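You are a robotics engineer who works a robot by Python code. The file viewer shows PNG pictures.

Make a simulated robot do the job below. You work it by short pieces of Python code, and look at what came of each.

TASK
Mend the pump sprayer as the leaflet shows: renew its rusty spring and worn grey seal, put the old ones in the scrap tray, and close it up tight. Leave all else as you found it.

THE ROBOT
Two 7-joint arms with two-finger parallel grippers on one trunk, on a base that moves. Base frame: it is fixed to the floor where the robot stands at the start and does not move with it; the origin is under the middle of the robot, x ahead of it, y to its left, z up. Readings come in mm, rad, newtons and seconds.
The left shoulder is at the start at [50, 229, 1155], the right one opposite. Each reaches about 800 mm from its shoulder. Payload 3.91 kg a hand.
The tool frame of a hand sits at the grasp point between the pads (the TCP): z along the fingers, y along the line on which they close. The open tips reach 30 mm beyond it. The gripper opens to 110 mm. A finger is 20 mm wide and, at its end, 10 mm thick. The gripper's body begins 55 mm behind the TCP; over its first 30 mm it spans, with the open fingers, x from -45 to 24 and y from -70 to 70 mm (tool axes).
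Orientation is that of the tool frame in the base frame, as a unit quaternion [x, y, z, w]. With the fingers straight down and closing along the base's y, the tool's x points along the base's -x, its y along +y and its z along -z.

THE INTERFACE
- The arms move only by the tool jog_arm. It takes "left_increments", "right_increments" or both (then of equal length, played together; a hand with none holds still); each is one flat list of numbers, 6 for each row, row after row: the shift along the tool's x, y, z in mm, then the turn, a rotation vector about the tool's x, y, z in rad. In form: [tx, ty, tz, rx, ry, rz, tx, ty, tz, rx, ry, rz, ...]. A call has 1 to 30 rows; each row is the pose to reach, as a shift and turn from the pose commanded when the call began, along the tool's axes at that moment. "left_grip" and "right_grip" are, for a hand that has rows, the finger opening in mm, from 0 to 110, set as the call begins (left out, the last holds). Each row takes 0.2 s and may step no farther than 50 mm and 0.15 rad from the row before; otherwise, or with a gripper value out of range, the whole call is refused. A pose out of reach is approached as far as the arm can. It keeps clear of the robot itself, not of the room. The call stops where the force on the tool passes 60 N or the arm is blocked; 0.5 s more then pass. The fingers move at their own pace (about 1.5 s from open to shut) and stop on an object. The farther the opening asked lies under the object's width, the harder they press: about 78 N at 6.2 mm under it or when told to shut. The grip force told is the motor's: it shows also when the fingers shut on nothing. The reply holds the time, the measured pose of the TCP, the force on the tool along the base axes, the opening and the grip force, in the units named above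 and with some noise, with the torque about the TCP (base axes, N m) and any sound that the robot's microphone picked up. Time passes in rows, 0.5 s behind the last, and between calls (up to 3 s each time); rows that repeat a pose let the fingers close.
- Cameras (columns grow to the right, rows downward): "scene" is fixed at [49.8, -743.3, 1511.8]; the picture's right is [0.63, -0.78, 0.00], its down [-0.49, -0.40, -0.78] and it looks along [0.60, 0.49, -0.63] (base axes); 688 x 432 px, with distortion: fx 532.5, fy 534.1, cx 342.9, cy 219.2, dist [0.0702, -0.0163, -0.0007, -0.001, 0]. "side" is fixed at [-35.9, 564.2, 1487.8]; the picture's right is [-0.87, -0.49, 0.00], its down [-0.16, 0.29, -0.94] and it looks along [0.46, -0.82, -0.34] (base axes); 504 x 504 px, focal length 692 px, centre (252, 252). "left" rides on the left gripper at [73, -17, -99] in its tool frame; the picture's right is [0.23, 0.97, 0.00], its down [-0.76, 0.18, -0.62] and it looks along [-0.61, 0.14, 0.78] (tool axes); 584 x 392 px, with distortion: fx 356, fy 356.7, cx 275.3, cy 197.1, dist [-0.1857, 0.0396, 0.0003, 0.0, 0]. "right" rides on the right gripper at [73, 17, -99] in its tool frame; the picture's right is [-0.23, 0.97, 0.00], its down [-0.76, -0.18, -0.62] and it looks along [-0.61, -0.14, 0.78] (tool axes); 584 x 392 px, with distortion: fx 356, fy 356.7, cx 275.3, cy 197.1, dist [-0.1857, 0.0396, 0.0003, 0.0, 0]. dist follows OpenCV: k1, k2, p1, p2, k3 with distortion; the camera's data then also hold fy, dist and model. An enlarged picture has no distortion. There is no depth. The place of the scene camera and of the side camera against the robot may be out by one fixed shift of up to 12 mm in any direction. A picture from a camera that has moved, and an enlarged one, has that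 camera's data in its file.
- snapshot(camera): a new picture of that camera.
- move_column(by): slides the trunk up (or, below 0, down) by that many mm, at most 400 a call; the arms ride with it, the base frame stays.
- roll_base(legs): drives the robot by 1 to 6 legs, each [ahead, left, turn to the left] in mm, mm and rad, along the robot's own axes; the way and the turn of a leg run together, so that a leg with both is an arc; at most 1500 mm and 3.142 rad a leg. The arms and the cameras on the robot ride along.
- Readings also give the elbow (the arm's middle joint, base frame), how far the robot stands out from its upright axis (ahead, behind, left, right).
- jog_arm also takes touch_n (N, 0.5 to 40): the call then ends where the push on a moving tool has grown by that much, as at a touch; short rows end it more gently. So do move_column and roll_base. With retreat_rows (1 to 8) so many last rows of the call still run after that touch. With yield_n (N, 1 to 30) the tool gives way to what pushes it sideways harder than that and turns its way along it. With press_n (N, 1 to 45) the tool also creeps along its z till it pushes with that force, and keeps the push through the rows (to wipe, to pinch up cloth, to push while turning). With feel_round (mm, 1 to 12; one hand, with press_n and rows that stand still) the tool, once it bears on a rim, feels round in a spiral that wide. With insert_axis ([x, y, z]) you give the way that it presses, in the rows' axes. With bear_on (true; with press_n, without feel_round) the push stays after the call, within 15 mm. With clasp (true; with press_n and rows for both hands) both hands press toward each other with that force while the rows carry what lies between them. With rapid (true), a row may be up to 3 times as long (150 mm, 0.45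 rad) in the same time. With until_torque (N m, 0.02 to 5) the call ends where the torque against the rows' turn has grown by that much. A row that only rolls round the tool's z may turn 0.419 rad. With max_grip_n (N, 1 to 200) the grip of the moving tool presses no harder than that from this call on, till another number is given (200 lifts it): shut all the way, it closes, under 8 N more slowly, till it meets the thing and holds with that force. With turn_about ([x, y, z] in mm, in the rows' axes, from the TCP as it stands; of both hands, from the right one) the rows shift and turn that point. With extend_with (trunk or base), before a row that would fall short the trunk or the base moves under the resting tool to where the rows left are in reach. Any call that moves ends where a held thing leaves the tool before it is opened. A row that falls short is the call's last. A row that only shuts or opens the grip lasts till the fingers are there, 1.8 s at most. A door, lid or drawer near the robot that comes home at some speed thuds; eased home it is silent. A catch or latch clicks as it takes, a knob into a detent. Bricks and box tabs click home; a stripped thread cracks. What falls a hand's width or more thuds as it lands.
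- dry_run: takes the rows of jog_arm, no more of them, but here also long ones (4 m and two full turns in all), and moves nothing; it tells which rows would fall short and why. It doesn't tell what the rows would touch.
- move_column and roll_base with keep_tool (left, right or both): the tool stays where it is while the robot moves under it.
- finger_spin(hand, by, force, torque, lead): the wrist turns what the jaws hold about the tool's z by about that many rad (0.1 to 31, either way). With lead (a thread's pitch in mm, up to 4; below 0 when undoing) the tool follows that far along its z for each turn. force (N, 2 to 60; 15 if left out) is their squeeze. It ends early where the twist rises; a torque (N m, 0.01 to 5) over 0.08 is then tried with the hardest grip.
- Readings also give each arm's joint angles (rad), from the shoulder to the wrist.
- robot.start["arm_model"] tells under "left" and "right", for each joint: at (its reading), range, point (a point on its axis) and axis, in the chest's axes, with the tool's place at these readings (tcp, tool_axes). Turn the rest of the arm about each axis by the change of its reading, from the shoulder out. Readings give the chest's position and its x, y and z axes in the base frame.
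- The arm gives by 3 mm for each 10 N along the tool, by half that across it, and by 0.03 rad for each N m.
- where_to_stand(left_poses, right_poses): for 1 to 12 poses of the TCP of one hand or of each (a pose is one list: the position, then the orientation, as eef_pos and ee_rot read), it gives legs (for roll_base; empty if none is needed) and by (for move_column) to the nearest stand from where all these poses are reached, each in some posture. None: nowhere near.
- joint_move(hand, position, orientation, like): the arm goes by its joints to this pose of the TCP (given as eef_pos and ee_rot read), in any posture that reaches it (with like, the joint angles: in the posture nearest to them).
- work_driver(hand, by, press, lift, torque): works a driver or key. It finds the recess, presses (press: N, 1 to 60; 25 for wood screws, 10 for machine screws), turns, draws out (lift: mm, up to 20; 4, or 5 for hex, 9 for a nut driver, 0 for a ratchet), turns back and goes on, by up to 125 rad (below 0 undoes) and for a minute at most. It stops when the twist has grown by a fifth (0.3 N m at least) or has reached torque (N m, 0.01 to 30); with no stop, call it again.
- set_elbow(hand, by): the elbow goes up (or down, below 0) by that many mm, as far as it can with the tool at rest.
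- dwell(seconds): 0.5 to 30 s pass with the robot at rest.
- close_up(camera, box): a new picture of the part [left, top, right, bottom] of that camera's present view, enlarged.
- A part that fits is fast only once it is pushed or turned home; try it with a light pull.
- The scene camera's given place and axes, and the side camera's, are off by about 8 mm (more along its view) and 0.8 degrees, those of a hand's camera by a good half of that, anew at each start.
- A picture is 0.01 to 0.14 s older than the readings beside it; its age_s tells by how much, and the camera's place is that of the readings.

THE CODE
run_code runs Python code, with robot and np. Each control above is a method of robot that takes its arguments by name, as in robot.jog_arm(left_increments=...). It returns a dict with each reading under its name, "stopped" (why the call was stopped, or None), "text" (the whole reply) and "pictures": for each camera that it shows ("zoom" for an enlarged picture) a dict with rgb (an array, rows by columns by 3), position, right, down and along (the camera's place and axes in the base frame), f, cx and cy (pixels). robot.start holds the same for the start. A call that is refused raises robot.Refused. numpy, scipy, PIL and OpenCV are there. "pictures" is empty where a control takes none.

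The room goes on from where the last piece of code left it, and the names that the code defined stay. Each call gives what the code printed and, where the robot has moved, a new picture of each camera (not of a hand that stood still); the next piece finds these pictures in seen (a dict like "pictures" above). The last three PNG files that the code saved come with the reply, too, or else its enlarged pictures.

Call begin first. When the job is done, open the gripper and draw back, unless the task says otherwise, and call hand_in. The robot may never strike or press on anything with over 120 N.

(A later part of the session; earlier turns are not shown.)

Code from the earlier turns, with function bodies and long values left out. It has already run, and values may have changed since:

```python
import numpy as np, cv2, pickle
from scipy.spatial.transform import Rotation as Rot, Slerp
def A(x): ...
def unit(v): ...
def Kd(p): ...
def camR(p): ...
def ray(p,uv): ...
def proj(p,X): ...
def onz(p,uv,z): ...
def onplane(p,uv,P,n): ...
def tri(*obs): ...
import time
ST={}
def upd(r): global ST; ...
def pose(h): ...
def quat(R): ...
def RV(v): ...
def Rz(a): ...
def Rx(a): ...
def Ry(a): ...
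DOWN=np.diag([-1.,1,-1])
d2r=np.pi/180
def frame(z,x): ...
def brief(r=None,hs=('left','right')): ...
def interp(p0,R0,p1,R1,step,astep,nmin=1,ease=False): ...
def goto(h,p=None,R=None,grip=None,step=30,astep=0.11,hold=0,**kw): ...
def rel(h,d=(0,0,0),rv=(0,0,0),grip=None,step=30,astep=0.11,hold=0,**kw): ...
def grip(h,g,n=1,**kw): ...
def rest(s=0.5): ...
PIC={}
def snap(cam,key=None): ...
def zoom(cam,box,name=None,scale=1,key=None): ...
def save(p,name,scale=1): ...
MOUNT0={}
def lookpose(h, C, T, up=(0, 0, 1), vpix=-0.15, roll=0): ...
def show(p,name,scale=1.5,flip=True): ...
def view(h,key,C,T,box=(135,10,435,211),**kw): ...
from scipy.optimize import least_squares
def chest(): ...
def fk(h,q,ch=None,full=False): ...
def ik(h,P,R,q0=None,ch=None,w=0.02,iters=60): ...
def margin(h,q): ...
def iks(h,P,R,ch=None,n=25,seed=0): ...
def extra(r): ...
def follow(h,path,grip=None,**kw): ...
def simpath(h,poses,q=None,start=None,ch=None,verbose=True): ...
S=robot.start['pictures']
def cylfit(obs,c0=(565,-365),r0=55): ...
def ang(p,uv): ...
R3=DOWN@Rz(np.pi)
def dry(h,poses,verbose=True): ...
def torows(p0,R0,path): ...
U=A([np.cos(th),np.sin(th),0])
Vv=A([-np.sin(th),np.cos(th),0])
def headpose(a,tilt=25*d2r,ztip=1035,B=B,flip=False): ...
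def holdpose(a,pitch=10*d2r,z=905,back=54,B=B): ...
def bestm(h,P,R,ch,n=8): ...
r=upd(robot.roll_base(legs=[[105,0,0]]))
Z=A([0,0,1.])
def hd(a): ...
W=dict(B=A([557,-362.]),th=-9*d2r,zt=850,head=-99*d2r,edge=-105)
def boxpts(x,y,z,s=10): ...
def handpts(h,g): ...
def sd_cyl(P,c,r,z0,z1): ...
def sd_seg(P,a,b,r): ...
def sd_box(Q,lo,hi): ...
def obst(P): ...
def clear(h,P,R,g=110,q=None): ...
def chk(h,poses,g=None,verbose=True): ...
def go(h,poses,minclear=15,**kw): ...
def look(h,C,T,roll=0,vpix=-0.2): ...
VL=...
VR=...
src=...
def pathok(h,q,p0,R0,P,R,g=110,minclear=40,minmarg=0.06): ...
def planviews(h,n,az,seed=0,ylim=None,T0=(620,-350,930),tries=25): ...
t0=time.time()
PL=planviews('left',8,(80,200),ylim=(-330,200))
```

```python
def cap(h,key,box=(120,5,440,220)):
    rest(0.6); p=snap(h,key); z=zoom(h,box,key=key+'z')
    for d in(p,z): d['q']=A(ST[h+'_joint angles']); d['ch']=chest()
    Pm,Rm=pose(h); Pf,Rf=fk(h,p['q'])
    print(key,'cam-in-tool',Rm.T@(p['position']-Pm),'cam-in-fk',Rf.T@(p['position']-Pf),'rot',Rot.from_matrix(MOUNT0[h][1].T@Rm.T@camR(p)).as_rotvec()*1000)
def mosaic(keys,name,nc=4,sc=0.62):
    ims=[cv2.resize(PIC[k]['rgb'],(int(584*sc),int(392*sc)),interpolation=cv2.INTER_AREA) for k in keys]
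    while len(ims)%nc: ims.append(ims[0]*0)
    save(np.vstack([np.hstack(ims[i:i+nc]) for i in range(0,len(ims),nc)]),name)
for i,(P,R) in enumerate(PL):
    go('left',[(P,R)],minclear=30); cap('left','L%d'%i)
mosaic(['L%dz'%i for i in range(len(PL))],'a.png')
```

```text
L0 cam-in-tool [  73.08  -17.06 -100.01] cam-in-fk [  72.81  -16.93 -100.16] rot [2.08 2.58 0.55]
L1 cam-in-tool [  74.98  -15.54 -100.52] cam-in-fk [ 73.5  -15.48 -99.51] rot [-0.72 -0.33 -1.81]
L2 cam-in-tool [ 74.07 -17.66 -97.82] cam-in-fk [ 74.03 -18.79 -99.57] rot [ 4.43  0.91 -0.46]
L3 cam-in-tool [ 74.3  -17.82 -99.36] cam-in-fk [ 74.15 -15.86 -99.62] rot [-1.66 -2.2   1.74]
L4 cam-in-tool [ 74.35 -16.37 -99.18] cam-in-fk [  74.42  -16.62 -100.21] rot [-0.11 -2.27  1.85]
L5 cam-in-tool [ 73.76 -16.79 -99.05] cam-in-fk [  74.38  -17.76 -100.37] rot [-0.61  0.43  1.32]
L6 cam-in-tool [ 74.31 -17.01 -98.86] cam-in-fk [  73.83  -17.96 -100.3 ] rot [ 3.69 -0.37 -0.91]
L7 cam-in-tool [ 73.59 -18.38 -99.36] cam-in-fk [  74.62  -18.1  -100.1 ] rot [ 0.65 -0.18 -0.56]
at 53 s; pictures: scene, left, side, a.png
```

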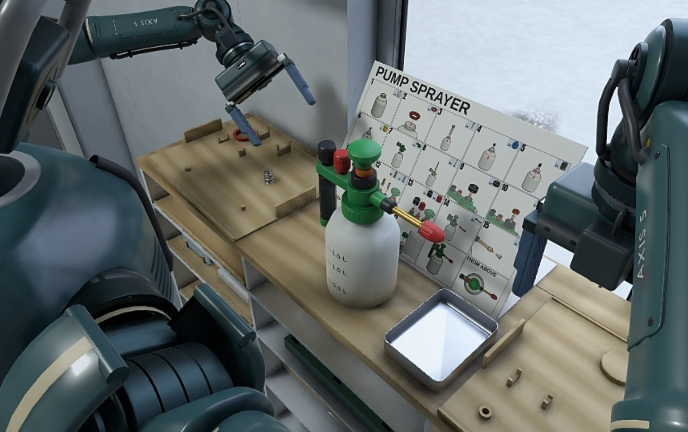

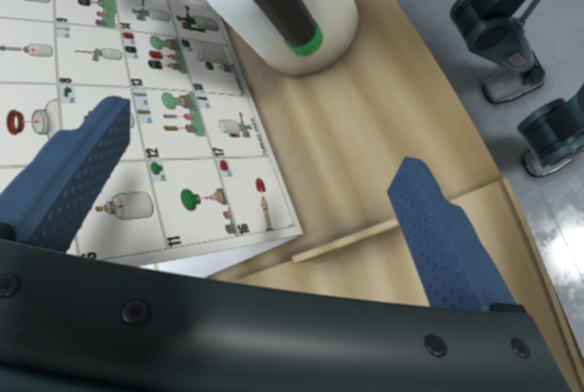

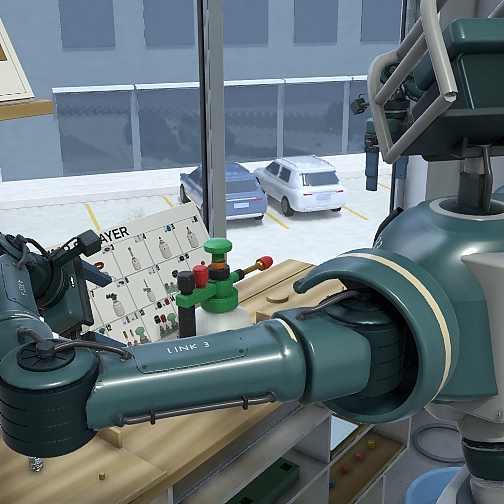

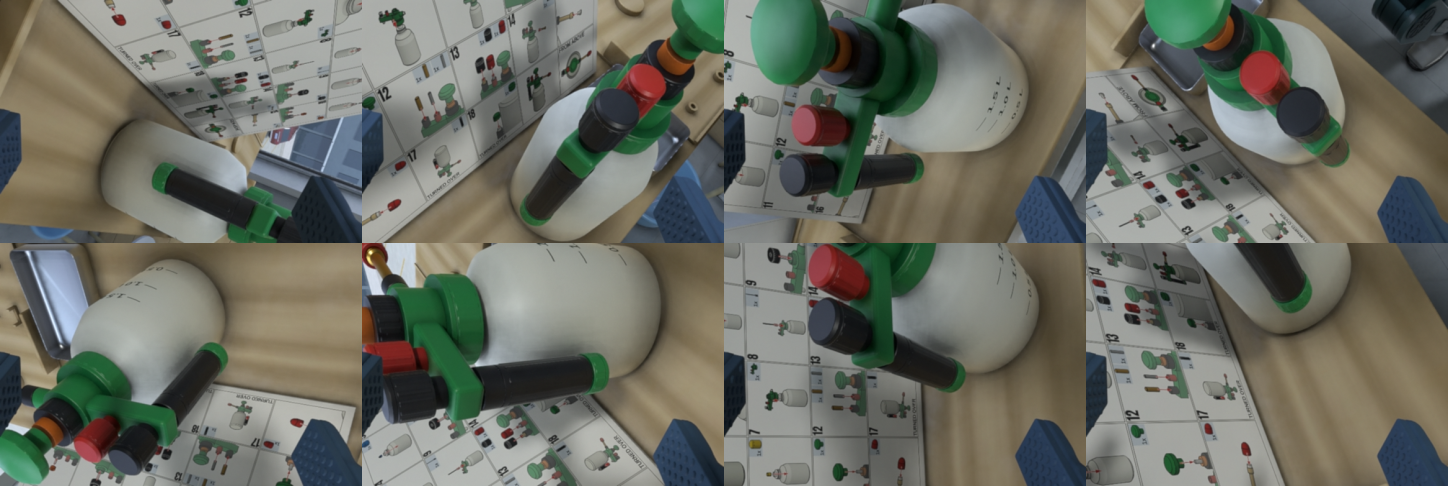

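```python
P,R=pose('left'); go('left',[(P+A([-30,70,60]),R)])
def pathok(h,q,p0,R0,P,R,g=110,minclear=40,minmarg=0.025):
    for p,r in interp(p0,R0,A(P),R,40,0.2):
        q,e,ea,pts=ik(h,p,r,q,iters=25)
        if e>1 or ea>0.005 or margin(h,q).min()<minmarg: return None
        c,Rc=chest(); w=Rc.T@(pts[5]-c); t=Rc.T@(p-c)
        if w[0]<230 and abs(w[1])<260: return None
        if t[0]<260 and abs(t[1])<280: return None
        if clear(h,p,r,g,q)[0][0]<minclear: return None
    return q
PR=planviews('right',8,(160,265),ylim=(-720,-380),T0=(650,-440,950),seed=1)
for i,(P,R) in enumerate(PR):
    go('right',[(P,R)],minclear=30); cap('right','R%d'%i)
mosaic(['R%dz'%i for i in range(len(PR))],'a.png')
```

```text
[ 589. -705. 1143.] [ 0.6   0.35 -0.72] [ 0.66 -0.72  0.2 ] [ 2.32  1.2  -2.15  1.59 -1.02  0.98  0.85]
[ 524. -506. 1222.] [ 0.24  0.02 -0.97] [-0.45 -0.88 -0.13] [ 2.65  0.58 -2.22  1.69 -0.87  1.38  2.74]
[ 564. -643. 1132.] [-0.16  0.8  -0.58] [-0.96 -0.27 -0.11] [ 2.06  0.78 -2.28  0.96 -0.18  1.78  2.77]
[ 647. -529. 1109.] [-0.28  0.15 -0.95] [-0.51 -0.86  0.02] [ 1.99  0.15 -2.31  0.58 -0.61  1.85  2.27]
[ 574. -497. 1198.] [ 0.5  -0.44 -0.74] [ 0.34 -0.69  0.64] [ 2.68  0.27 -2.35  1.8  -1.32  1.25  2.02]
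[ 497. -390. 1228.] [ 0.81 -0.01 -0.58] [0.53 0.43 0.73] [ 2.85  0.42 -2.11  2.2  -1.56  0.97  1.17]
[ 643. -601. 1139.] [ 0.24  0.84 -0.49] [-0.03  0.51  0.86] [ 1.83  0.86 -1.78  1.09 -0.4   1.31 -1.51]
[ 576. -417. 1175.] [ 0.17  0.34 -0.93] [-0.66  0.74  0.15] [ 2.22  0.53 -1.87  1.54 -0.91  1.27 -1.49]
R0 cam-in-tool [ 72.86  17.07 -99.96] cam-in-fk [ 73.98  17.27 -97.47] rot [0.21 1.2  0.79]
R1 cam-in-tool [ 73.5   17.03 -99.54] cam-in-fk [ 71.76  15.87 -98.42] rot [ 0.19  0.77 -0.19]
R2 cam-in-tool [ 72.71  16.37 -97.65] cam-in-fk [ 72.08  16.24 -97.46] rot [-0.68  0.94  1.59]
R3 cam-in-tool [ 73.89  17.17 -99.58] cam-in-fk [ 72.53  16.69 -99.13] rot [-0.56 -0.   -0.93]
R4 cam-in-tool [ 75.27  17.71 -98.39] cam-in-fk [ 75.45  16.81 -98.78] rot [ 1.53 -1.95 -1.22]
R5 cam-in-tool [ 74.83  19.89 -97.9 ] cam-in-fk [ 73.54  19.87 -98.16] rot [-0.9  -0.26 -2.03]
R6 cam-in-tool [  72.11   17.65 -100.41] cam-in-fk [ 71.66  17.47 -99.94] rot [1.71 1.34 1.64]
R7 cam-in-tool [ 73.04  18.45 -99.66] cam-in-fk [ 72.71  16.31 -98.98] rot [-0.3   3.37  0.58]
at 80 s; pictures: scene, right, left, side, a.png
```

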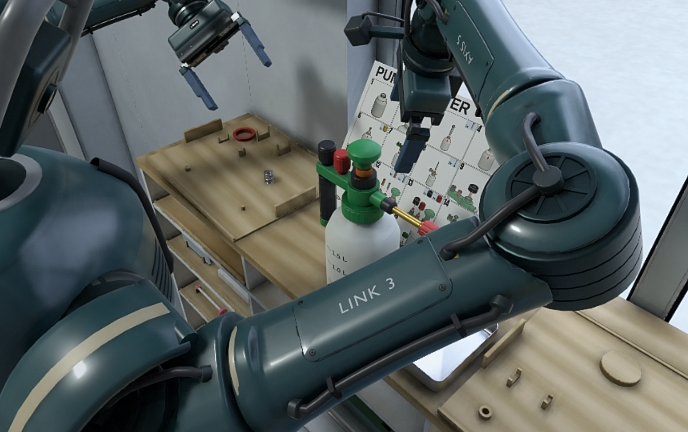

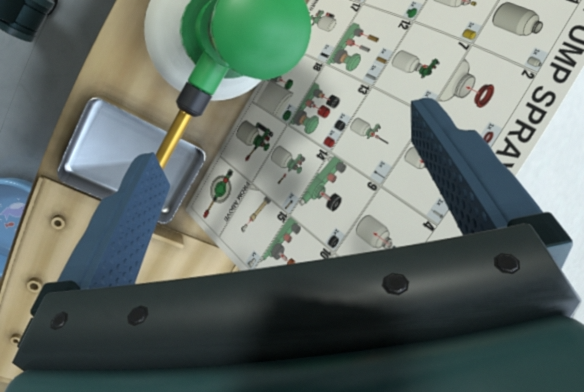

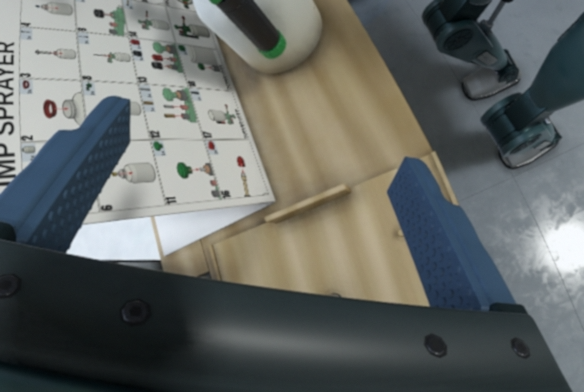

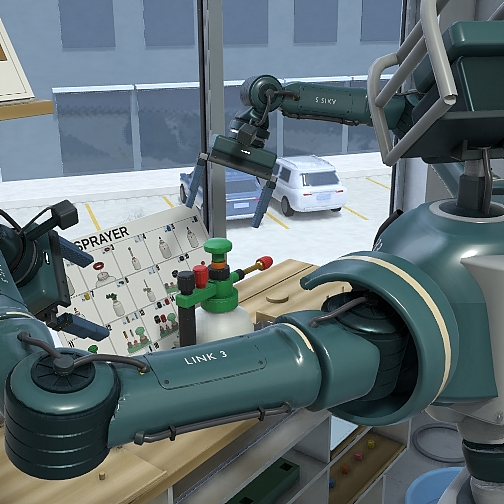

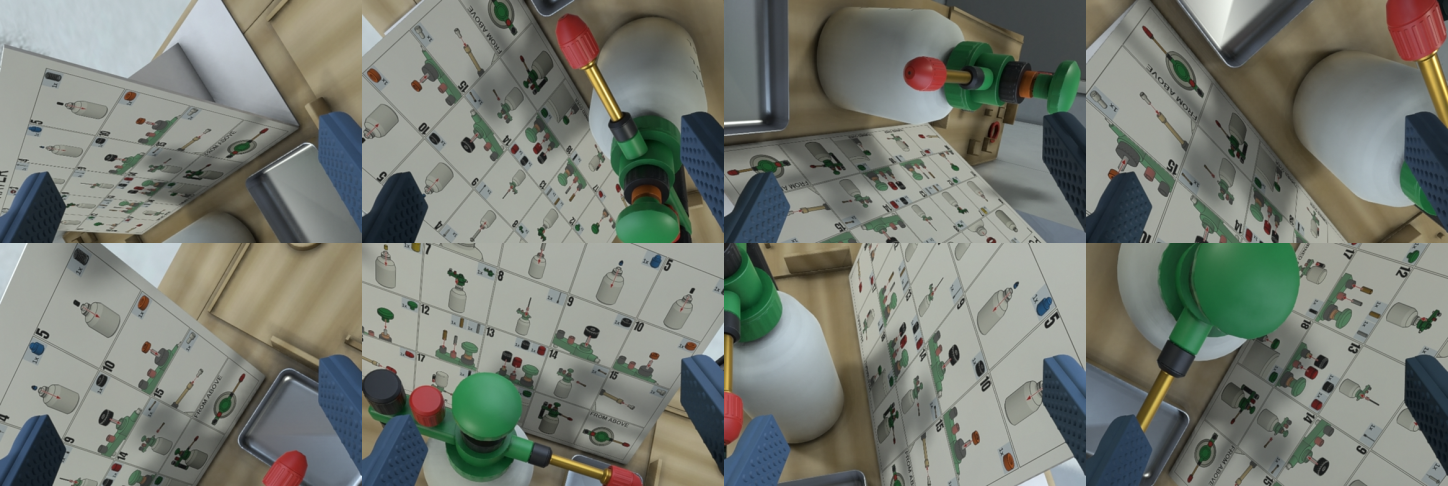

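```python
PIC['S0']=dict(S['scene'],cam='scene')
zoom('side',(40,190,230,380),key='D0')
O=A([*W['B'],850])+92*U; ex=-Vv; ey=-(U*175+Z*250)/np.hypot(175,250)
def rectify(p,s=2.0):
    xs=np.arange(-240,240,1/s); ys=np.arange(-320,10,1/s); X,Y=np.meshgrid(xs,ys)
    P=O+X[...,None]*ex+Y[...,None]*ey
    uv=proj(p,P.reshape(-1,3)).reshape(*X.shape,2).astype(np.float32)
    c=(P-p['position'])@camR(p); bad=(c[...,2]<20)|(np.hypot(c[...,0],c[...,1])/c[...,2]>1.2); uv[bad]=-10
    im=cv2.remap(p['rgb'],uv[...,0],uv[...,1],cv2.INTER_CUBIC)
    return im,uv
keys=['L%dz'%i for i in range(8)]+['R%dz'%i for i in range(8)]+['L1','L7','L0','R7','R1','R5','r1z','S0','sb','D0']
sift=cv2.SIFT_create(contrastThreshold=0.02); F={}
for k in keys:
    im,uv=rectify(PIC[k]); g=cv2.cvtColor(im,cv2.COLOR_RGB2GRAY); m=cv2.erode((g>0).astype(np.uint8),np.ones((15,15)))
    kp,de=sift.detectAndCompute(g,m)
    xy=A([x.pt for x in kp]); xy32=xy.astype(np.float32)
    px=np.stack([cv2.remap(np.ascontiguousarray(uv[...,i]),xy32[:,0:1].copy(),xy32[:,1:2].copy(),cv2.INTER_LINEAR).ravel() for i in(0,1)],1)
    F[k]=(xy,de,px)
bf=cv2.BFMatcher(); M=[]
for i,a in enumerate(keys):
    for b in keys[i+1:]:
        if a.rstrip('z')==b.rstrip('z'): continue
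        ms=[m for m,n in bf.knnMatch(F[a][1],F[b][1],k=2) if m.distance<0.75*n.distance and np.linalg.norm(F[a][0][m.queryIdx]-F[b][0][m.trainIdx])<80]
        if len(ms)<15: continue
        ia=[m.queryIdx for m in ms]; ib=[m.trainIdx for m in ms]
        H,inl=cv2.findHomography(F[a][0][ia],F[b][0][ib],cv2.RANSAC,1.2)
        if H is None or inl.sum()<15: continue
        s=np.where(inl.ravel())[0]; s=s[np.linspace(0,len(s)-1,min(len(s),40)).astype(int)]
        M.append((a,b,F[a][2][np.array(ia)[s]],F[b][2][np.array(ib)[s]]))
print(len(M),{k:sum(k in m[:2] for m in M) for k in keys})
def normpts(p,uv):
    K,d=Kd(p); n=cv2.undistortPointsIter(A(uv).reshape(-1,1,2),K,d,None,None,(3,50,1e-9)).reshape(-1,2); return np.c_[n,np.ones(len(n))]
MN=[(a,b,normpts(PIC[a],ua),normpts(PIC[b],ub)) for a,b,ua,ub in M]
views=sorted({k.rstrip('z') for k in keys if PIC[k]['cam'] in('left','right')})
cams=['left','right','scene','side']
def solve(mode,sp=0.8,sr=0.001):
    base={}
    for k in keys:
        p=PIC[k]
        if mode=='tool' and 'tool' in p:
            Pt,Rt=p['tool']; base[k]=(Pt+Rt@A([73,17 if p['cam']=='right' else -17,-99]),camR(p))
        else: base[k]=(A(p['position']),camR(p))
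    def camp(x,k):
        c,R=base[k]; i=cams.index(PIC[k]['cam']); m=x[6*i:6*i+6]; c=c+R@m[:3]; R=R@RV(m[3:]/1000)
        if i<2:
            j=27+6*views.index(k.rstrip('z')); c=c+x[j:j+3]; R=RV(x[j+3:j+6]/1000)@R
        return c,R
    n0=np.cross(ex,ey)
    def res(x):
        n=unit(n0+ex*x[25]/1000+ey*x[26]/1000); P0=O-150*ey+n0*x[24]; C={k:camp(x,k) for k in keys}; out=[]
        for a,b,na,nb in MN:
            X=[]
            for k,nn in((a,na),(b,nb)):
                c,R=C[k]; d=nn@R.T; X.append(c+d*(((P0-c)@n)/(d@n))[:,None])
            e=X[0]-X[1]; out.append(np.c_[e@ex,e@ey].ravel()/0.4)
        pr=np.r_[np.tile([4,4,4,6,6,6],2),np.tile([15,15,15,15,15,15],2),50,200,200,np.tile([sp]*3+[sr*1000]*3,len(views))]
        return np.r_[np.concatenate(out),x/pr]
    s=least_squares(res,np.zeros(27+6*len(views)),loss='soft_l1',f_scale=2,max_nfev=15); x=s.x
    cov=np.linalg.inv(s.jac.T@s.jac); sd=np.sqrt(np.diag(cov))
    print(mode,'rms',np.sqrt(np.mean(s.fun[:-len(x)]**2))*0.4,'viewnoise',x[27:].reshape(-1,6).std(0))
    for i,c in enumerate(cams): print(c,x[6*i:6*i+6],sd[6*i:6*i+6])
    print(x[24:27]); return x
t0=time.time(); xc=solve('cam'); xt=solve('tool'); print(time.time()-t0)
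```

```text
285 {'L0z': 23, 'L1z': 24, 'L2z': 12, 'L3z': 25, 'L4z': 22, 'L5z': 23, 'L6z': 23, 'L7z': 24, 'R0z': 23, 'R1z': 24, 'R2z': 24, 'R3z': 22, 'R4z': 19, 'R5z': 24, 'R6z': 24, 'R7z': 24, 'L1': 21, 'L7': 21, 'L0': 17, 'R7': 24, 'R1': 23, 'R5': 23, 'r1z': 22, 'S0': 24, 'sb': 17, 'D0': 18}
cam rms 1.586761488094318 viewnoise [1.89 1.89 1.95 1.59 2.14 1.8 ]
left [ 0.67 -0.7   6.4  -0.91 10.19 -0.57] [0.52 0.73 1.6  0.61 0.66 0.92]
right [-2.4   1.45 -4.57 -6.5  -1.99  4.8 ] [0.41 0.51 1.72 0.57 0.59 0.92]
scene [-1.02  5.88  1.34 -4.36 -1.35  4.28] [1.23 1.05 3.3  1.02 1.22 0.95]
side [-3.77 -2.26  0.28  2.83 -5.16 -0.3 ] [2.13 2.06 4.65 1.36 1.51 1.3 ]
[ -7.03  -8.14 -42.32]
tool rms 1.5763112485068203 viewnoise [1.71 1.89 2.2  1.61 2.21 1.86]
left [ 0.94 -1.06  5.83 -0.77 10.54 -0.59] [0.51 0.7  1.55 0.62 0.66 0.93]
right [-1.86  1.07 -4.6  -6.49 -2.03  4.73] [0.41 0.49 1.65 0.53 0.59 0.93]
scene [-1.35  5.99  1.68 -4.45 -1.64  4.34] [1.22 1.06 3.08 1.01 1.22 0.95]
side [-3.8  -2.03  0.28  2.56 -5.22 -0.37] [2.11 2.05 4.36 1.36 1.51 1.3 ]
[ -7.1   -8.53 -42.37]
49.042526721954346
at 80 s; pictures: 147_zoom.png
```

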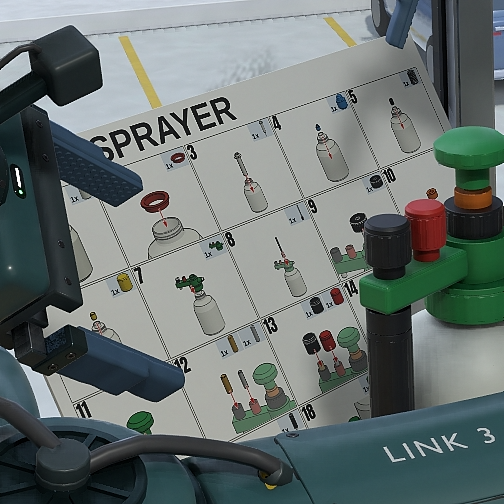

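```python
print({k:v for k,v in PIC['L1z'].items() if k not in('rgb','tool','ch')})
for a,b in [('L1','L1z'),('R7','R7z'),('R5','R5z'),('L7','L7z'),('S0','sb')]:
    ms=[m for m,n in bf.knnMatch(F[a][1],F[b][1],k=2) if m.distance<0.7*n.distance and np.linalg.norm(F[a][0][m.queryIdx]-F[b][0][m.trainIdx])<10]
    d=A([normpts(PIC[a],F[a][2][m.queryIdx])[0,:2]-normpts(PIC[b],F[b][2][m.trainIdx])[0,:2] for m in ms])*1000
    xy=A([normpts(PIC[b],F[b][2][m.trainIdx])[0,:2] for m in ms])
    co=np.linalg.lstsq(np.c_[xy,np.ones(len(xy))],d,rcond=None)[0]
    print(a,len(ms),np.median(d,0),d.std(0),co.T)
def pairres(x):
    n0=np.cross(ex,ey); n=unit(n0+ex*x[25]/1000+ey*x[26]/1000); P0=O-150*ey+n0*x[24]; out=[]
    for a,b,na,nb in MN:
        X=[]
        for k,nn in((a,na),(b,nb)):
            p=PIC[k]; c,R=A(p['position']),camR(p); i=cams.index(p['cam']); m=x[6*i:6*i+6]; c=c+R@m[:3]; R=R@RV(m[3:]/1000)
            if i<2: j=27+6*views.index(k.rstrip('z')); c=c+x[j:j+3]; R=RV(x[j+3:j+6]/1000)@R
            d=nn@R.T; X.append(c+d*(((P0-c)@n)/(d@n))[:,None])
        out.append(np.sqrt(np.mean((X[0]-X[1])**2)))
    return A(out)
pr=pairres(xc); print(np.percentile(pr,[10,50,90,97,100])); print([(MN[i][:2],pr[i].round(1)) for i in np.argsort(-pr)[:12]])
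for v,e in zip(views,xc[27:].reshape(-1,6)): print(v,e)
```

```text
{'position': array([ 574.5, -121.3, 1235.6]), 'right': array([-0.8 , -0.53,  0.29]), 'down': array([-0.6 ,  0.72, -0.35]), 'along': array([-0.02, -0.45, -0.89]), 'f': 585.8, 'cx': 282.5, 'cy': 351.5, 'age_s': 0.045, 'cam': 'left', 'q': array([ 2.08,  1.26, -1.92,  2.15, -1.14,  0.55, -0.16])}
L1 126 [-0.99 -0.4 ] [0.81 1.39] [[ 0.58  0.82 -0.58]
 [ 0.27 -0.68 -0.44]]
R7 183 [-0.85 -0.46] [0.72 0.79] [[ 0.28  0.19 -0.89]
 [ 0.14  1.23 -0.18]]
R5 221 [-0.94 -0.53] [0.95 1.56] [[ 0.2   0.03 -0.93]
 [ 0.5  -1.66 -0.82]]
L7 121 [-0.95 -0.38] [1.01 1.12] [[-0.81 -0.44 -1.15]
 [ 0.18  1.39 -0.01]]
S0 64 [-0.51 -0.51] [0.47 0.53] [[ 1.13  1.54 -0.72]
 [ 0.98  2.52 -0.71]]
[0.53 0.96 2.09 2.77 3.43]
[(('R0z', 'L0'), np.float64(3.4)), (('L0z', 'R6z'), np.float64(3.2)), (('L0z', 'R3z'), np.float64(3.2)), (('L0z', 'R0z'), np.float64(3.2)), (('L0z', 'S0'), np.float64(3.1)), (('L0z', 'R7'), np.float64(2.9)), (('R0z', 'L7'), np.float64(2.9)), (('L0', 'S0'), np.float64(2.9)), (('L0z', 'R4z'), np.float64(2.8)), (('L0z', 'R2z'), np.float64(2.7)), (('L7', 'S0'), np.float64(2.7)), (('L0z', 'r1z'), np.float64(2.7))]
L0 [ 2.39 -1.64 -1.31 -2.3   7.42 -0.68]
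L1 [ 1.04  2.96  2.54 -1.26  1.94 -2.92]
L2 [ 0.27  0.11 -0.86  0.8   0.17 -0.53]
L3 [-1.86  2.24  3.54 -0.47  1.9  -2.18]
L4 [ 1.73 -1.22 -1.74  0.88 -0.12 -0.35]
L5 [ 4.05 -4.28 -2.67  0.23  1.36  0.74]
L6 [ 2.2  -0.02 -2.54  1.55 -0.05 -0.52]
L7 [ 0.05  1.46  0.2  -1.02  3.23 -1.82]
R0 [-0.42 -2.46  1.39  3.22  6.26 -0.34]
R1 [ 0.4  -0.47 -0.84  1.13  1.49  0.75]
R2 [ 0.89  2.2  -1.13  1.24  3.65 -3.25]
R3 [-1.53 -1.7   2.91  2.09  3.04 -0.41]
R4 [-2.33  1.22  0.24  0.7   1.51  0.34]
R5 [-2.1   1.74 -1.52 -0.94  2.5   3.28]
R6 [-1.23 -1.65  3.05  1.69  5.9   0.68]
R7 [-1.91  0.91 -0.25 -1.57  2.15  3.01]
r1 [ 2.98 -0.35 -1.53 -2.72  0.83  2.24]
at 80 s; pictures: none, as the robot has not moved
```

```python
def solve2(mode,sp=0.8,sr=0.001,x0=None):
    base={}
    for k in keys:
        p=PIC[k]
        if mode=='tool' and 'tool' in p:
            Pt,Rt=p['tool']; base[k]=(Pt+Rt@A([73,17 if p['cam']=='right' else -17,-99]),camR(p))
        else: base[k]=(A(p['position']),camR(p))
    NS=15; n0=np.cross(ex,ey); P0=O-150*ey
    ia=np.concatenate([[keys.index(a)]*len(na) for a,b,na,nb in MN]); ib=np.concatenate([[keys.index(b)]*len(na) for a,b,na,nb in MN])
    NA=np.concatenate([m[2] for m in MN]); NB=np.concatenate([m[3] for m in MN])
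    off=A([[0,0,0] if (k.endswith('z') or k in('sb','D0')) else ([0.00095,0.00045,0] if k!='S0' else [.0005,.0005,0]) for k in keys])
    NA=NA+off[ia]; NB=NB+off[ib]
    def res(x):
        Cs=[];Rs=[]
        for k in keys:
            c,R=base[k]; i=cams.index(PIC[k]['cam']); m=x[6*i:6*i+6]; c=c+R@m[:3]; R=R@RV(m[3:]/1000)
            if i<2: j=24+NS+6*views.index(k.rstrip('z')); c=c+x[j:j+3]; R=RV(x[j+3:j+6]/1000)@R
            Cs.append(c);Rs.append(R)
        Cs=A(Cs);Rs=A(Rs); X=[]; s=x[24:24+NS]
        for ii,NN in((ia,NA),(ib,NB)):
            d=np.einsum('nij,nj->ni',Rs[ii],NN); c=Cs[ii]-P0; hgt=0
            for it in range(4):
                Y=c+d*((hgt-c@n0)/(d@n0))[:,None]; u=Y@ex/200; v=Y@ey/150
                u2=u*u;v2=v*v
                hgt=s[0]+s[1]*u+s[2]*v+s[3]*u2+s[4]*u*v+s[5]*v2+s[6]*u2*u+s[7]*u2*v+s[8]*u*v2+s[9]*v2*v+s[10]*u2*u2+s[11]*v2*v2+s[12]*u2*v2+s[13]*u2*u*v+s[14]*u*v2*v
            X.append(Y)
        e=X[0]-X[1]
        pr=np.r_[np.tile([4,4,4,6,6,6],2),[15]*12,[50]*3,[10]*(NS-3),np.tile([sp]*3+[sr*1000]*3,len(views))]
        return np.r_[e@ex/.4,e@ey/.4,x/pr]
    s=least_squares(res,np.zeros(24+NS+6*len(views)) if x0 is None else x0,loss='soft_l1',f_scale=2,max_nfev=25); x=s.x
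    sd=np.sqrt(np.diag(np.linalg.inv(s.jac.T@s.jac)))
    print(mode,s.nfev,'rms',np.sqrt(np.mean(s.fun[:-len(x)]**2))*0.4,'viewnoise',x[24+NS:].reshape(-1,6).std(0))
    for i,c in enumerate(cams): print(c,x[6*i:6*i+6],sd[6*i:6*i+6])
    print(x[24:24+NS]); return x
t0=time.time(); xc=solve2('cam'); xt=solve2('tool',x0=xc); print(time.time()-t0)
```

```text
cam 25 rms 0.16529518652921013 viewnoise [10.75 13.55 12.24  0.78  0.69  1.04]
left [ -4.11 -40.63 131.52  -2.25   8.96  -0.81] [0.8  1.9  5.52 0.51 0.53 0.65]
right [ -6.8  -23.3  129.03 -10.69  -1.68  -8.89] [0.98 1.29 5.87 0.43 0.42 0.64]
scene [ 36.06  12.36 267.55 -10.62  -5.44   4.32] [ 1.75  1.22 11.87  0.8   0.93  0.67]
side [-36.52  47.6  395.35   6.57 -11.83   1.53] [ 2.2   2.48 16.71  1.17  1.22  0.83]
[-14.24   4.21  13.11   0.03  -0.11   0.15  -0.65  -0.47   0.36  -0.65   0.27   0.48   0.44   1.15  -0.58]
tool 16 rms 0.1650418367314368 viewnoise [10.59 13.68 12.09  0.78  0.72  1.05]
left [ -2.73 -40.71 130.85  -2.2    8.96  -0.81] [0.66 1.84 5.47 0.51 0.53 0.65]
right [ -5.52 -24.16 129.05 -10.68  -1.69  -8.88] [0.88 1.19 5.84 0.43 0.42 0.64]
scene [ 35.    12.89 268.64 -10.61  -5.43   4.32] [ 1.72  1.13 11.88  0.8   0.93  0.67]
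side [-36.33  48.56 395.74   6.55 -11.79   1.51] [ 2.17  2.43 16.73  1.17  1.22  0.83]
[-14.85   4.21  13.1    0.03  -0.12   0.17  -0.66  -0.46   0.37  -0.67   0.27   0.49   0.44   1.15  -0.59]
38.122398138046265
at 80 s; pictures: none, as the robot has not moved
```

```python
def solve3(mode,sp=0.8,sr=0.001,x0=None):
    base={}
    for k in keys:
        p=PIC[k]
        if mode=='tool' and 'tool' in p:
            Pt,Rt=p['tool']; base[k]=(Pt+Rt@A([73,17 if p['cam']=='right' else -17,-99]),camR(p))
        elif mode=='fk' and 'q' in p:
            Pt,Rt=fk(p['cam'],p['q'],p['ch']); base[k]=(Pt+Rt@A([73,17 if p['cam']=='right' else -17,-99]),camR(p))
        else: base[k]=(A(p['position']),camR(p))
    NS=3; n0=np.cross(ex,ey); P0=O-150*ey
    ia=np.concatenate([[keys.index(a)]*len(na) for a,b,na,nb in MN]); ib=np.concatenate([[keys.index(b)]*len(na) for a,b,na,nb in MN])
    NA=np.concatenate([m[2] for m in MN]); NB=np.concatenate([m[3] for m in MN])
    off=A([[0,0,0] if (k.endswith('z') or k in('sb','D0')) else ([0.00095,0.00045,0] if k!='S0' else [.0005,.0005,0]) for k in keys])
    NA=NA+off[ia]; NB=NB+off[ib]
    def res(x):
        Cs=[];Rs=[]
        for k in keys:
            c,R=base[k]; i=cams.index(PIC[k]['cam']); m=x[6*i:6*i+6]; c=c+R@m[:3]; R=R@RV(m[3:]/1000)
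            if i<2: j=24+NS+6*views.index(k.rstrip('z')); c=c+x[j:j+3]; R=RV(x[j+3:j+6]/1000)@R
            Cs.append(c);Rs.append(R)
        Cs=A(Cs);Rs=A(Rs); X=[]; s=x[24:24+NS]; n=unit(n0+ex*s[1]/1000+ey*s[2]/1000); D=0
        for ii,NN in((ia,NA),(ib,NB)):
            d=np.einsum('nij,nj->ni',Rs[ii],NN); c=Cs[ii]-P0-n0*s[0]; t=((-c@n)/(d@n)); D=D+t**2
            X.append(c+d*t[:,None])
        e=(X[0]-X[1])/np.sqrt(D)[:,None]/0.002
        pr=np.r_[np.tile([4,4,4,8,8,8],2),[15]*12,[50,200,200],np.tile([sp]*3+[sr*1000]*3,len(views))]
        return np.r_[e@ex,e@ey,x/pr]
    s=least_squares(res,np.zeros(24+NS+6*len(views)) if x0 is None else x0,max_nfev=25); x=s.x
    sd=np.sqrt(np.diag(np.linalg.inv(s.jac.T@s.jac)))
    print(mode,s.nfev,'rms mrad',np.sqrt(np.mean(s.fun[:-len(x)]**2))*2,'viewnoise',x[24+NS:].reshape(-1,6).std(0))
    for i,c in enumerate(cams): print(c,x[6*i:6*i+6],sd[6*i:6*i+6])
    print(x[24:24+NS]); return x
t0=time.time(); xc=solve3('cam'); xt=solve3('tool',x0=xc); xf=solve3('fk',x0=xc); print(time.time()-t0)
```

```text
cam 13 rms mrad 0.3722855909529 viewnoise [0.74 0.55 0.46 0.54 0.42 0.65]
left [ 1.02 -1.51  5.3  -3.    8.58  0.3 ] [0.36 0.5  1.2  0.56 0.59 0.68]
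right [ -2.22   0.07  -5.97 -10.71  -1.86  -7.94] [0.3  0.36 1.26 0.44 0.46 0.67]
scene [  0.23  -0.82 -11.28 -10.32  -4.46   5.3 ] [2.45 2.26 2.54 2.29 2.56 1.3 ]
side [  2.51   0.4    2.38   6.1  -10.03   2.08] [5.94 6.02 4.39 4.34 4.27 2.75]
[ -8.93 -19.82 -87.44]
tool 4 rms mrad 0.3716366131387471 viewnoise [0.53 0.43 0.42 0.54 0.4  0.7 ]
left [ 1.37 -2.04  5.24 -2.7   8.88 -0.04] [0.36 0.5  1.2  0.56 0.59 0.68]
right [ -1.67  -0.42  -5.41 -10.65  -1.81  -8.18] [0.3  0.36 1.26 0.44 0.46 0.67]
scene [  0.02  -0.29  -9.34 -10.14  -4.64   4.93] [2.45 2.25 2.54 2.29 2.56 1.31]
side [  2.36   0.91   4.36   5.89 -10.16   1.66] [5.93 6.02 4.38 4.34 4.27 2.75]
[ -9.05 -20.13 -87.31]
fk 4 rms mrad 0.3716535003745885 viewnoise [0.64 0.55 0.56 0.52 0.53 0.7 ]
left [ 1.3  -1.85  5.56 -2.83  8.48  0.34] [0.36 0.5  1.2  0.56 0.59 0.68]
right [ -2.08  -0.5   -3.66 -10.65  -1.97  -7.81] [0.3  0.36 1.26 0.44 0.46 0.67]
scene [ -0.1   -0.39  -7.49 -10.25  -4.19   5.35] [2.45 2.25 2.54 2.29 2.56 1.31]
side [ 1.88  1.11  6.62  5.82 -9.96  1.98] [5.93 6.01 4.38 4.34 4.28 2.75]
[ -9.02 -19.66 -87.41]
12.60795783996582
at 80 s; pictures: none, as the robot has not moved
```

```python
src=r'''
def fix(p):
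    if p.get('fixed'): return p
    q=dict(p); c=A(p['position']); R=camR(p); cam=p['cam']; m=CAL[cam]
    if 'tool' in p:
        Pt,Rt=p['tool']; c=(c+Pt+Rt@A([73,17 if cam=='right' else -17,-99]))/2
    c=c+R@m[:3]; R=R@RV(m[3:]/1000)
    q.update(position=c,right=R[:,0],down=R[:,1],along=R[:,2],fixed=True)
    if 'dist' in p and cam!='scene': q['cx']=p['cx']-0.34; q['cy']=p['cy']-0.16
    return q
def toolcam(p):
    # the same picture, with the camera given in the tool frame (free of reading noise)
    cam=p['cam']; m=CAL[cam]; R=RM[cam]; c=A([73,17 if cam=='right' else -17,-99.])+R@m[:3]; R=R@RV(m[3:]/1000)
    q=dict(p); q.update(position=c,right=R[:,0],down=R[:,1],along=R[:,2],fixed=True); return q
def circ(c,r,n=(0,0,1),k=72):
    n=unit(n); a=unit(np.cross(n,[1,0,0]) if abs(n[0])<.9 else np.cross(n,[0,1,0])); b=np.cross(n,a); t=np.linspace(0,2*np.pi,k+1)
    return A(c)+r*(np.outer(np.cos(t),a)+np.outer(np.sin(t),b))
def draw(p,curves,name,scale=2,rot=False):
    im=cv2.resize(p['rgb'],None,fx=scale,fy=scale,interpolation=cv2.INTER_CUBIC).copy()
    cols=[(255,255,0),(0,255,255),(255,0,255),(255,128,0)]
    for i,c in enumerate(curves):
        uv=(proj(p,c).reshape(-1,2)+.5)*scale-.5
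        if len(uv)==1: cv2.drawMarker(im,tuple(int(round(v)) for v in uv[0]),cols[i%4],cv2.MARKER_CROSS,12,1)
        else: cv2.polylines(im,[(np.clip(uv,-1e4,1e4)*16).astype(np.int32)],False,cols[i%4],1,cv2.LINE_AA,4)
    if rot: im=np.ascontiguousarray(im[::-1,::-1])
    if name: save(im,name)
    return im
def px(u,v,s=2): return ((u+.5)/s-.5,(v+.5)/s-.5)
'''
open('h10.py','w').write(src); exec(src)
CAL={c:(xc[6*i:6*i+6]+xt[6*i:6*i+6])/2 for i,c in enumerate(cams)}
RM={h:Rot.from_matrix([PIC[k]['tool'][1].T@camR(PIC[k]) for k in PIC if PIC[k]['cam']==h]).mean().as_matrix() for h in('left','right')}
pickle.dump((CAL,RM),open('cal.pk','wb'))
def fingcurves(g): return [A([[10,s*g/2,-30],[10,s*g/2,30],[-10,s*g/2,30],[-10,s*g/2,-30]]) for s in(1,-1)]
ims=[]
for h,bs in(('left',[(30,80,180,181),(350,140,500,241)]),('right',[(70,135,220,236),(370,85,520,186)])):
    ims.append(np.hstack([draw(toolcam(zoom(h,b)),fingcurves(110),None,1)[:390] for b in bs]))
save(np.vstack(ims),'a.png')
```

```text
at 80 s; pictures: a.png
```

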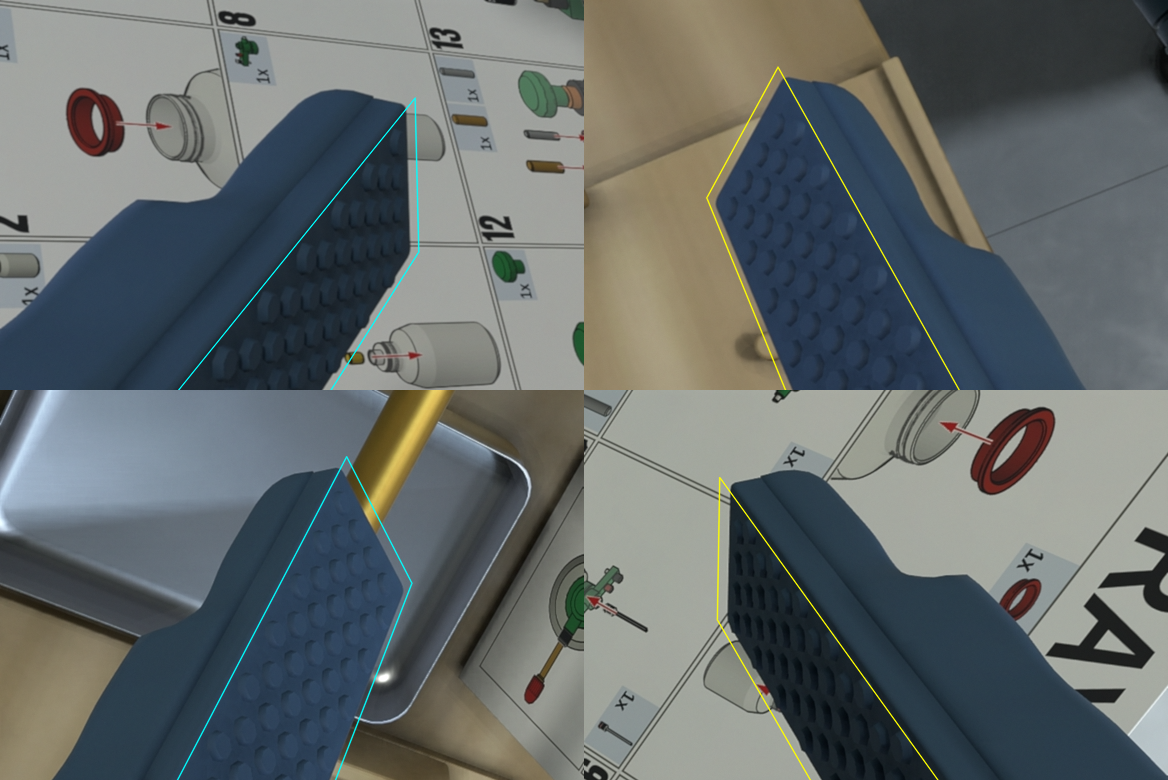

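```python
save(PIC['R2z'],'a.png',2); save(PIC['L5z'],'b.png',2); save(PIC['L2z'],'c.png',2)
```

```text
at 80 s; pictures: a.png, b.png, c.png
```

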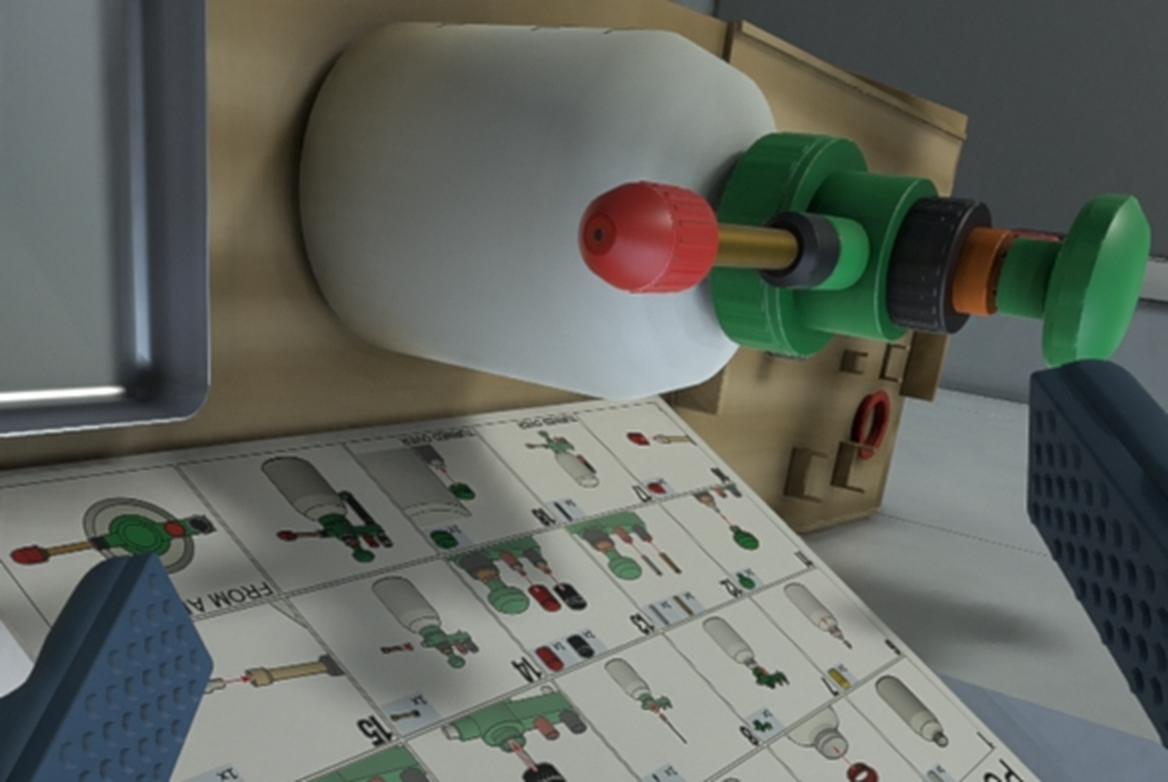

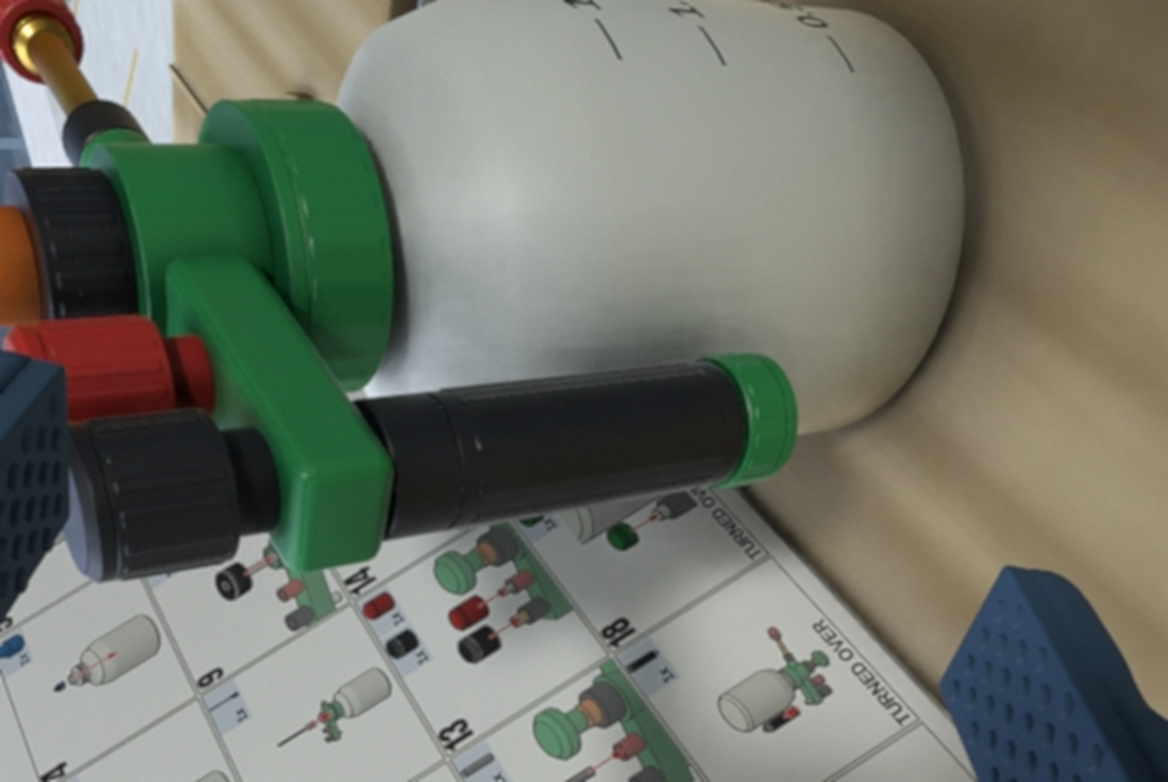

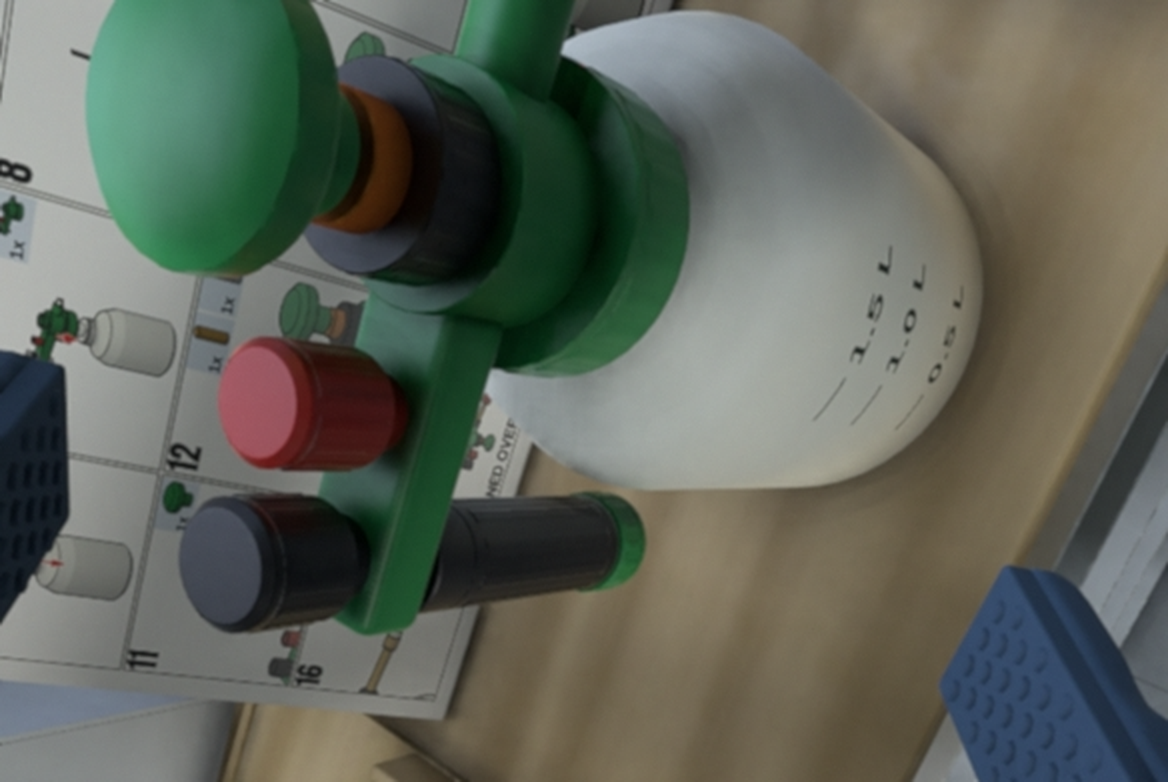

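```python
a=fix(PIC['R2z']); b=fix(PIC['L5z']); c=fix(PIC['L2z'])
obs=[(a,px(430,23)),(a,px(640,29)),(a,px(420,358)),(a,px(580,395)),(c,px(680,489)),(c,px(800,487)),(c,px(830,77)),(c,px(900,134)),(b,px(820,433)),(b,px(830,7))]
x,e=cylfit(obs); print(x,e)
def rz(p,uv,B):
    # closest approach of a silhouette ray to the axis: radius, height
    o,d=ray(p,uv); t=((A(B)-o[:2])@d[:2])/(d[:2]@d[:2]); X=o+t*d; return np.linalg.norm(X[:2]-B).round(1),X[2].round(1)
print('collar',cylfit([(a,px(810,133)),(a,px(775,351)),(b,px(270,100)),(b,px(345,389)),(c,px(550,376))],r0=32))
print('body',cylfit([(a,px(880,174)),(a,px(850,336)),(b,px(160,144))],r0=22))
print('guide',cylfit([(a,px(950,198)),(a,px(920,330)),(b,px(60,168)),(c,px(390,279))],r0=18))
Bc=x[:2]
for n,p,uv in[('sh1',a,(670,31)),('sh1',a,(612,399)),('sh2',a,(752,80)),('sh2',a,(718,370)),('collar bot',a,(778,131)),('collar bot',a,(742,345)),('collar top',a,(846,137)),('collar top',a,(803,357)),('body top',a,(922,180)),('body top',a,(888,340)),('guide top',a,(978,201)),('knob',a,(1095,197)),('knob',a,(1130,196)),('knob',a,(1060,364)),('collar top',b,(228,100)),('collar bot',b,(320,102)),('body top',b,(105,145))]:
    print(n,rz(p,px(*uv),Bc))
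print('tip',tri((a,px(598,235)),(fix(PIC['S0']),(442.6,237.3))))
print('red',tri((c,px(259,402)),(fix(PIC['S0']),(341.5,153.5))),'black',tri((c,px(221,562)),(fix(PIC['S0']),(327.5,145))))
```

```text
[ 560.16 -365.58   60.23] [-0.32 -0.05  0.08  0.31 -0.01 -0.09 -0.45 -0.09 -0.22  0.85]
collar (array([ 559.46, -365.91,   32.91]), array([-0.05,  0.43, -0.12, -0.63,  0.37]))
body (array([ 560.06, -366.92,   23.87]), array([-0., -0., -0.]))
guide (array([ 559.88, -365.95,   19.08]), array([-0.14, -0.03,  0.12,  0.05]))
sh1 (np.float64(59.9), np.float64(963.8))
sh1 (np.float64(59.4), np.float64(960.6))
sh2 (np.float64(47.2), np.float64(994.4))
sh2 (np.float64(42.3), np.float64(999.0))
collar bot (np.float64(33.4), np.float64(1005.1))
collar bot (np.float64(32.8), np.float64(1005.5))
collar top (np.float64(33.2), np.float64(1028.5))
collar top (np.float64(33.0), np.float64(1028.4))
body top (np.float64(23.3), np.float64(1054.9))
body top (np.float64(23.3), np.float64(1055.3))
guide top (np.float64(19.2), np.float64(1073.1))
knob (np.float64(23.2), np.float64(1105.5))
knob (np.float64(24.3), np.float64(1114.5))
knob (np.float64(21.9), np.float64(1108.4))
collar top (np.float64(33.3), np.float64(1026.7))
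collar bot (np.float64(33.4), np.float64(1005.0))
body top (np.float64(24.1), np.float64(1054.4))
tip (array([ 539.87, -514.09, 1042.69]), [1.1, 1.1])
red (array([ 565.57, -319.77, 1085.99]), [0.5, 0.5]) black (array([ 573.14, -285.82, 1083.78]), [0.4, 0.4])
at 80 s; pictures: none, as the robot has not moved
```

```python
W['B']=A([560.,-365.8]); W['head']=-98.3*d2r; B=W['B']; H=B-81*hd(W['head'])[:2]
def C3(r,z,c=None): return circ([*(B if c is None else c),z],r)
cur=[C3(60,962),C3(60,856),C3(33,1005),C3(33,1028),C3(23.4,1055),C3(23.4,1104),C3(23.4,1112),C3(12,1118),A([[*B,1120]]),C3(13,940,H),C3(55,848)]
draw(a,cur,'a.png'); draw(b,cur,'b.png')
p=fix(zoom('scene',(335,130,400,172))); draw(p,cur[4:9],'c.png',1)
s0=fix(PIC['S0']); r1f=fix(PIC['r1']); 
print('leaflet corner',tri((c,px(446,719)),(fix(PIC['L7']),(302,234))))
```

```text
leaflet corner (array([ 679.5 , -167.98,  842.27]), [0.8, 0.8])
at 80 s; pictures: a.png, b.png, c.png
```

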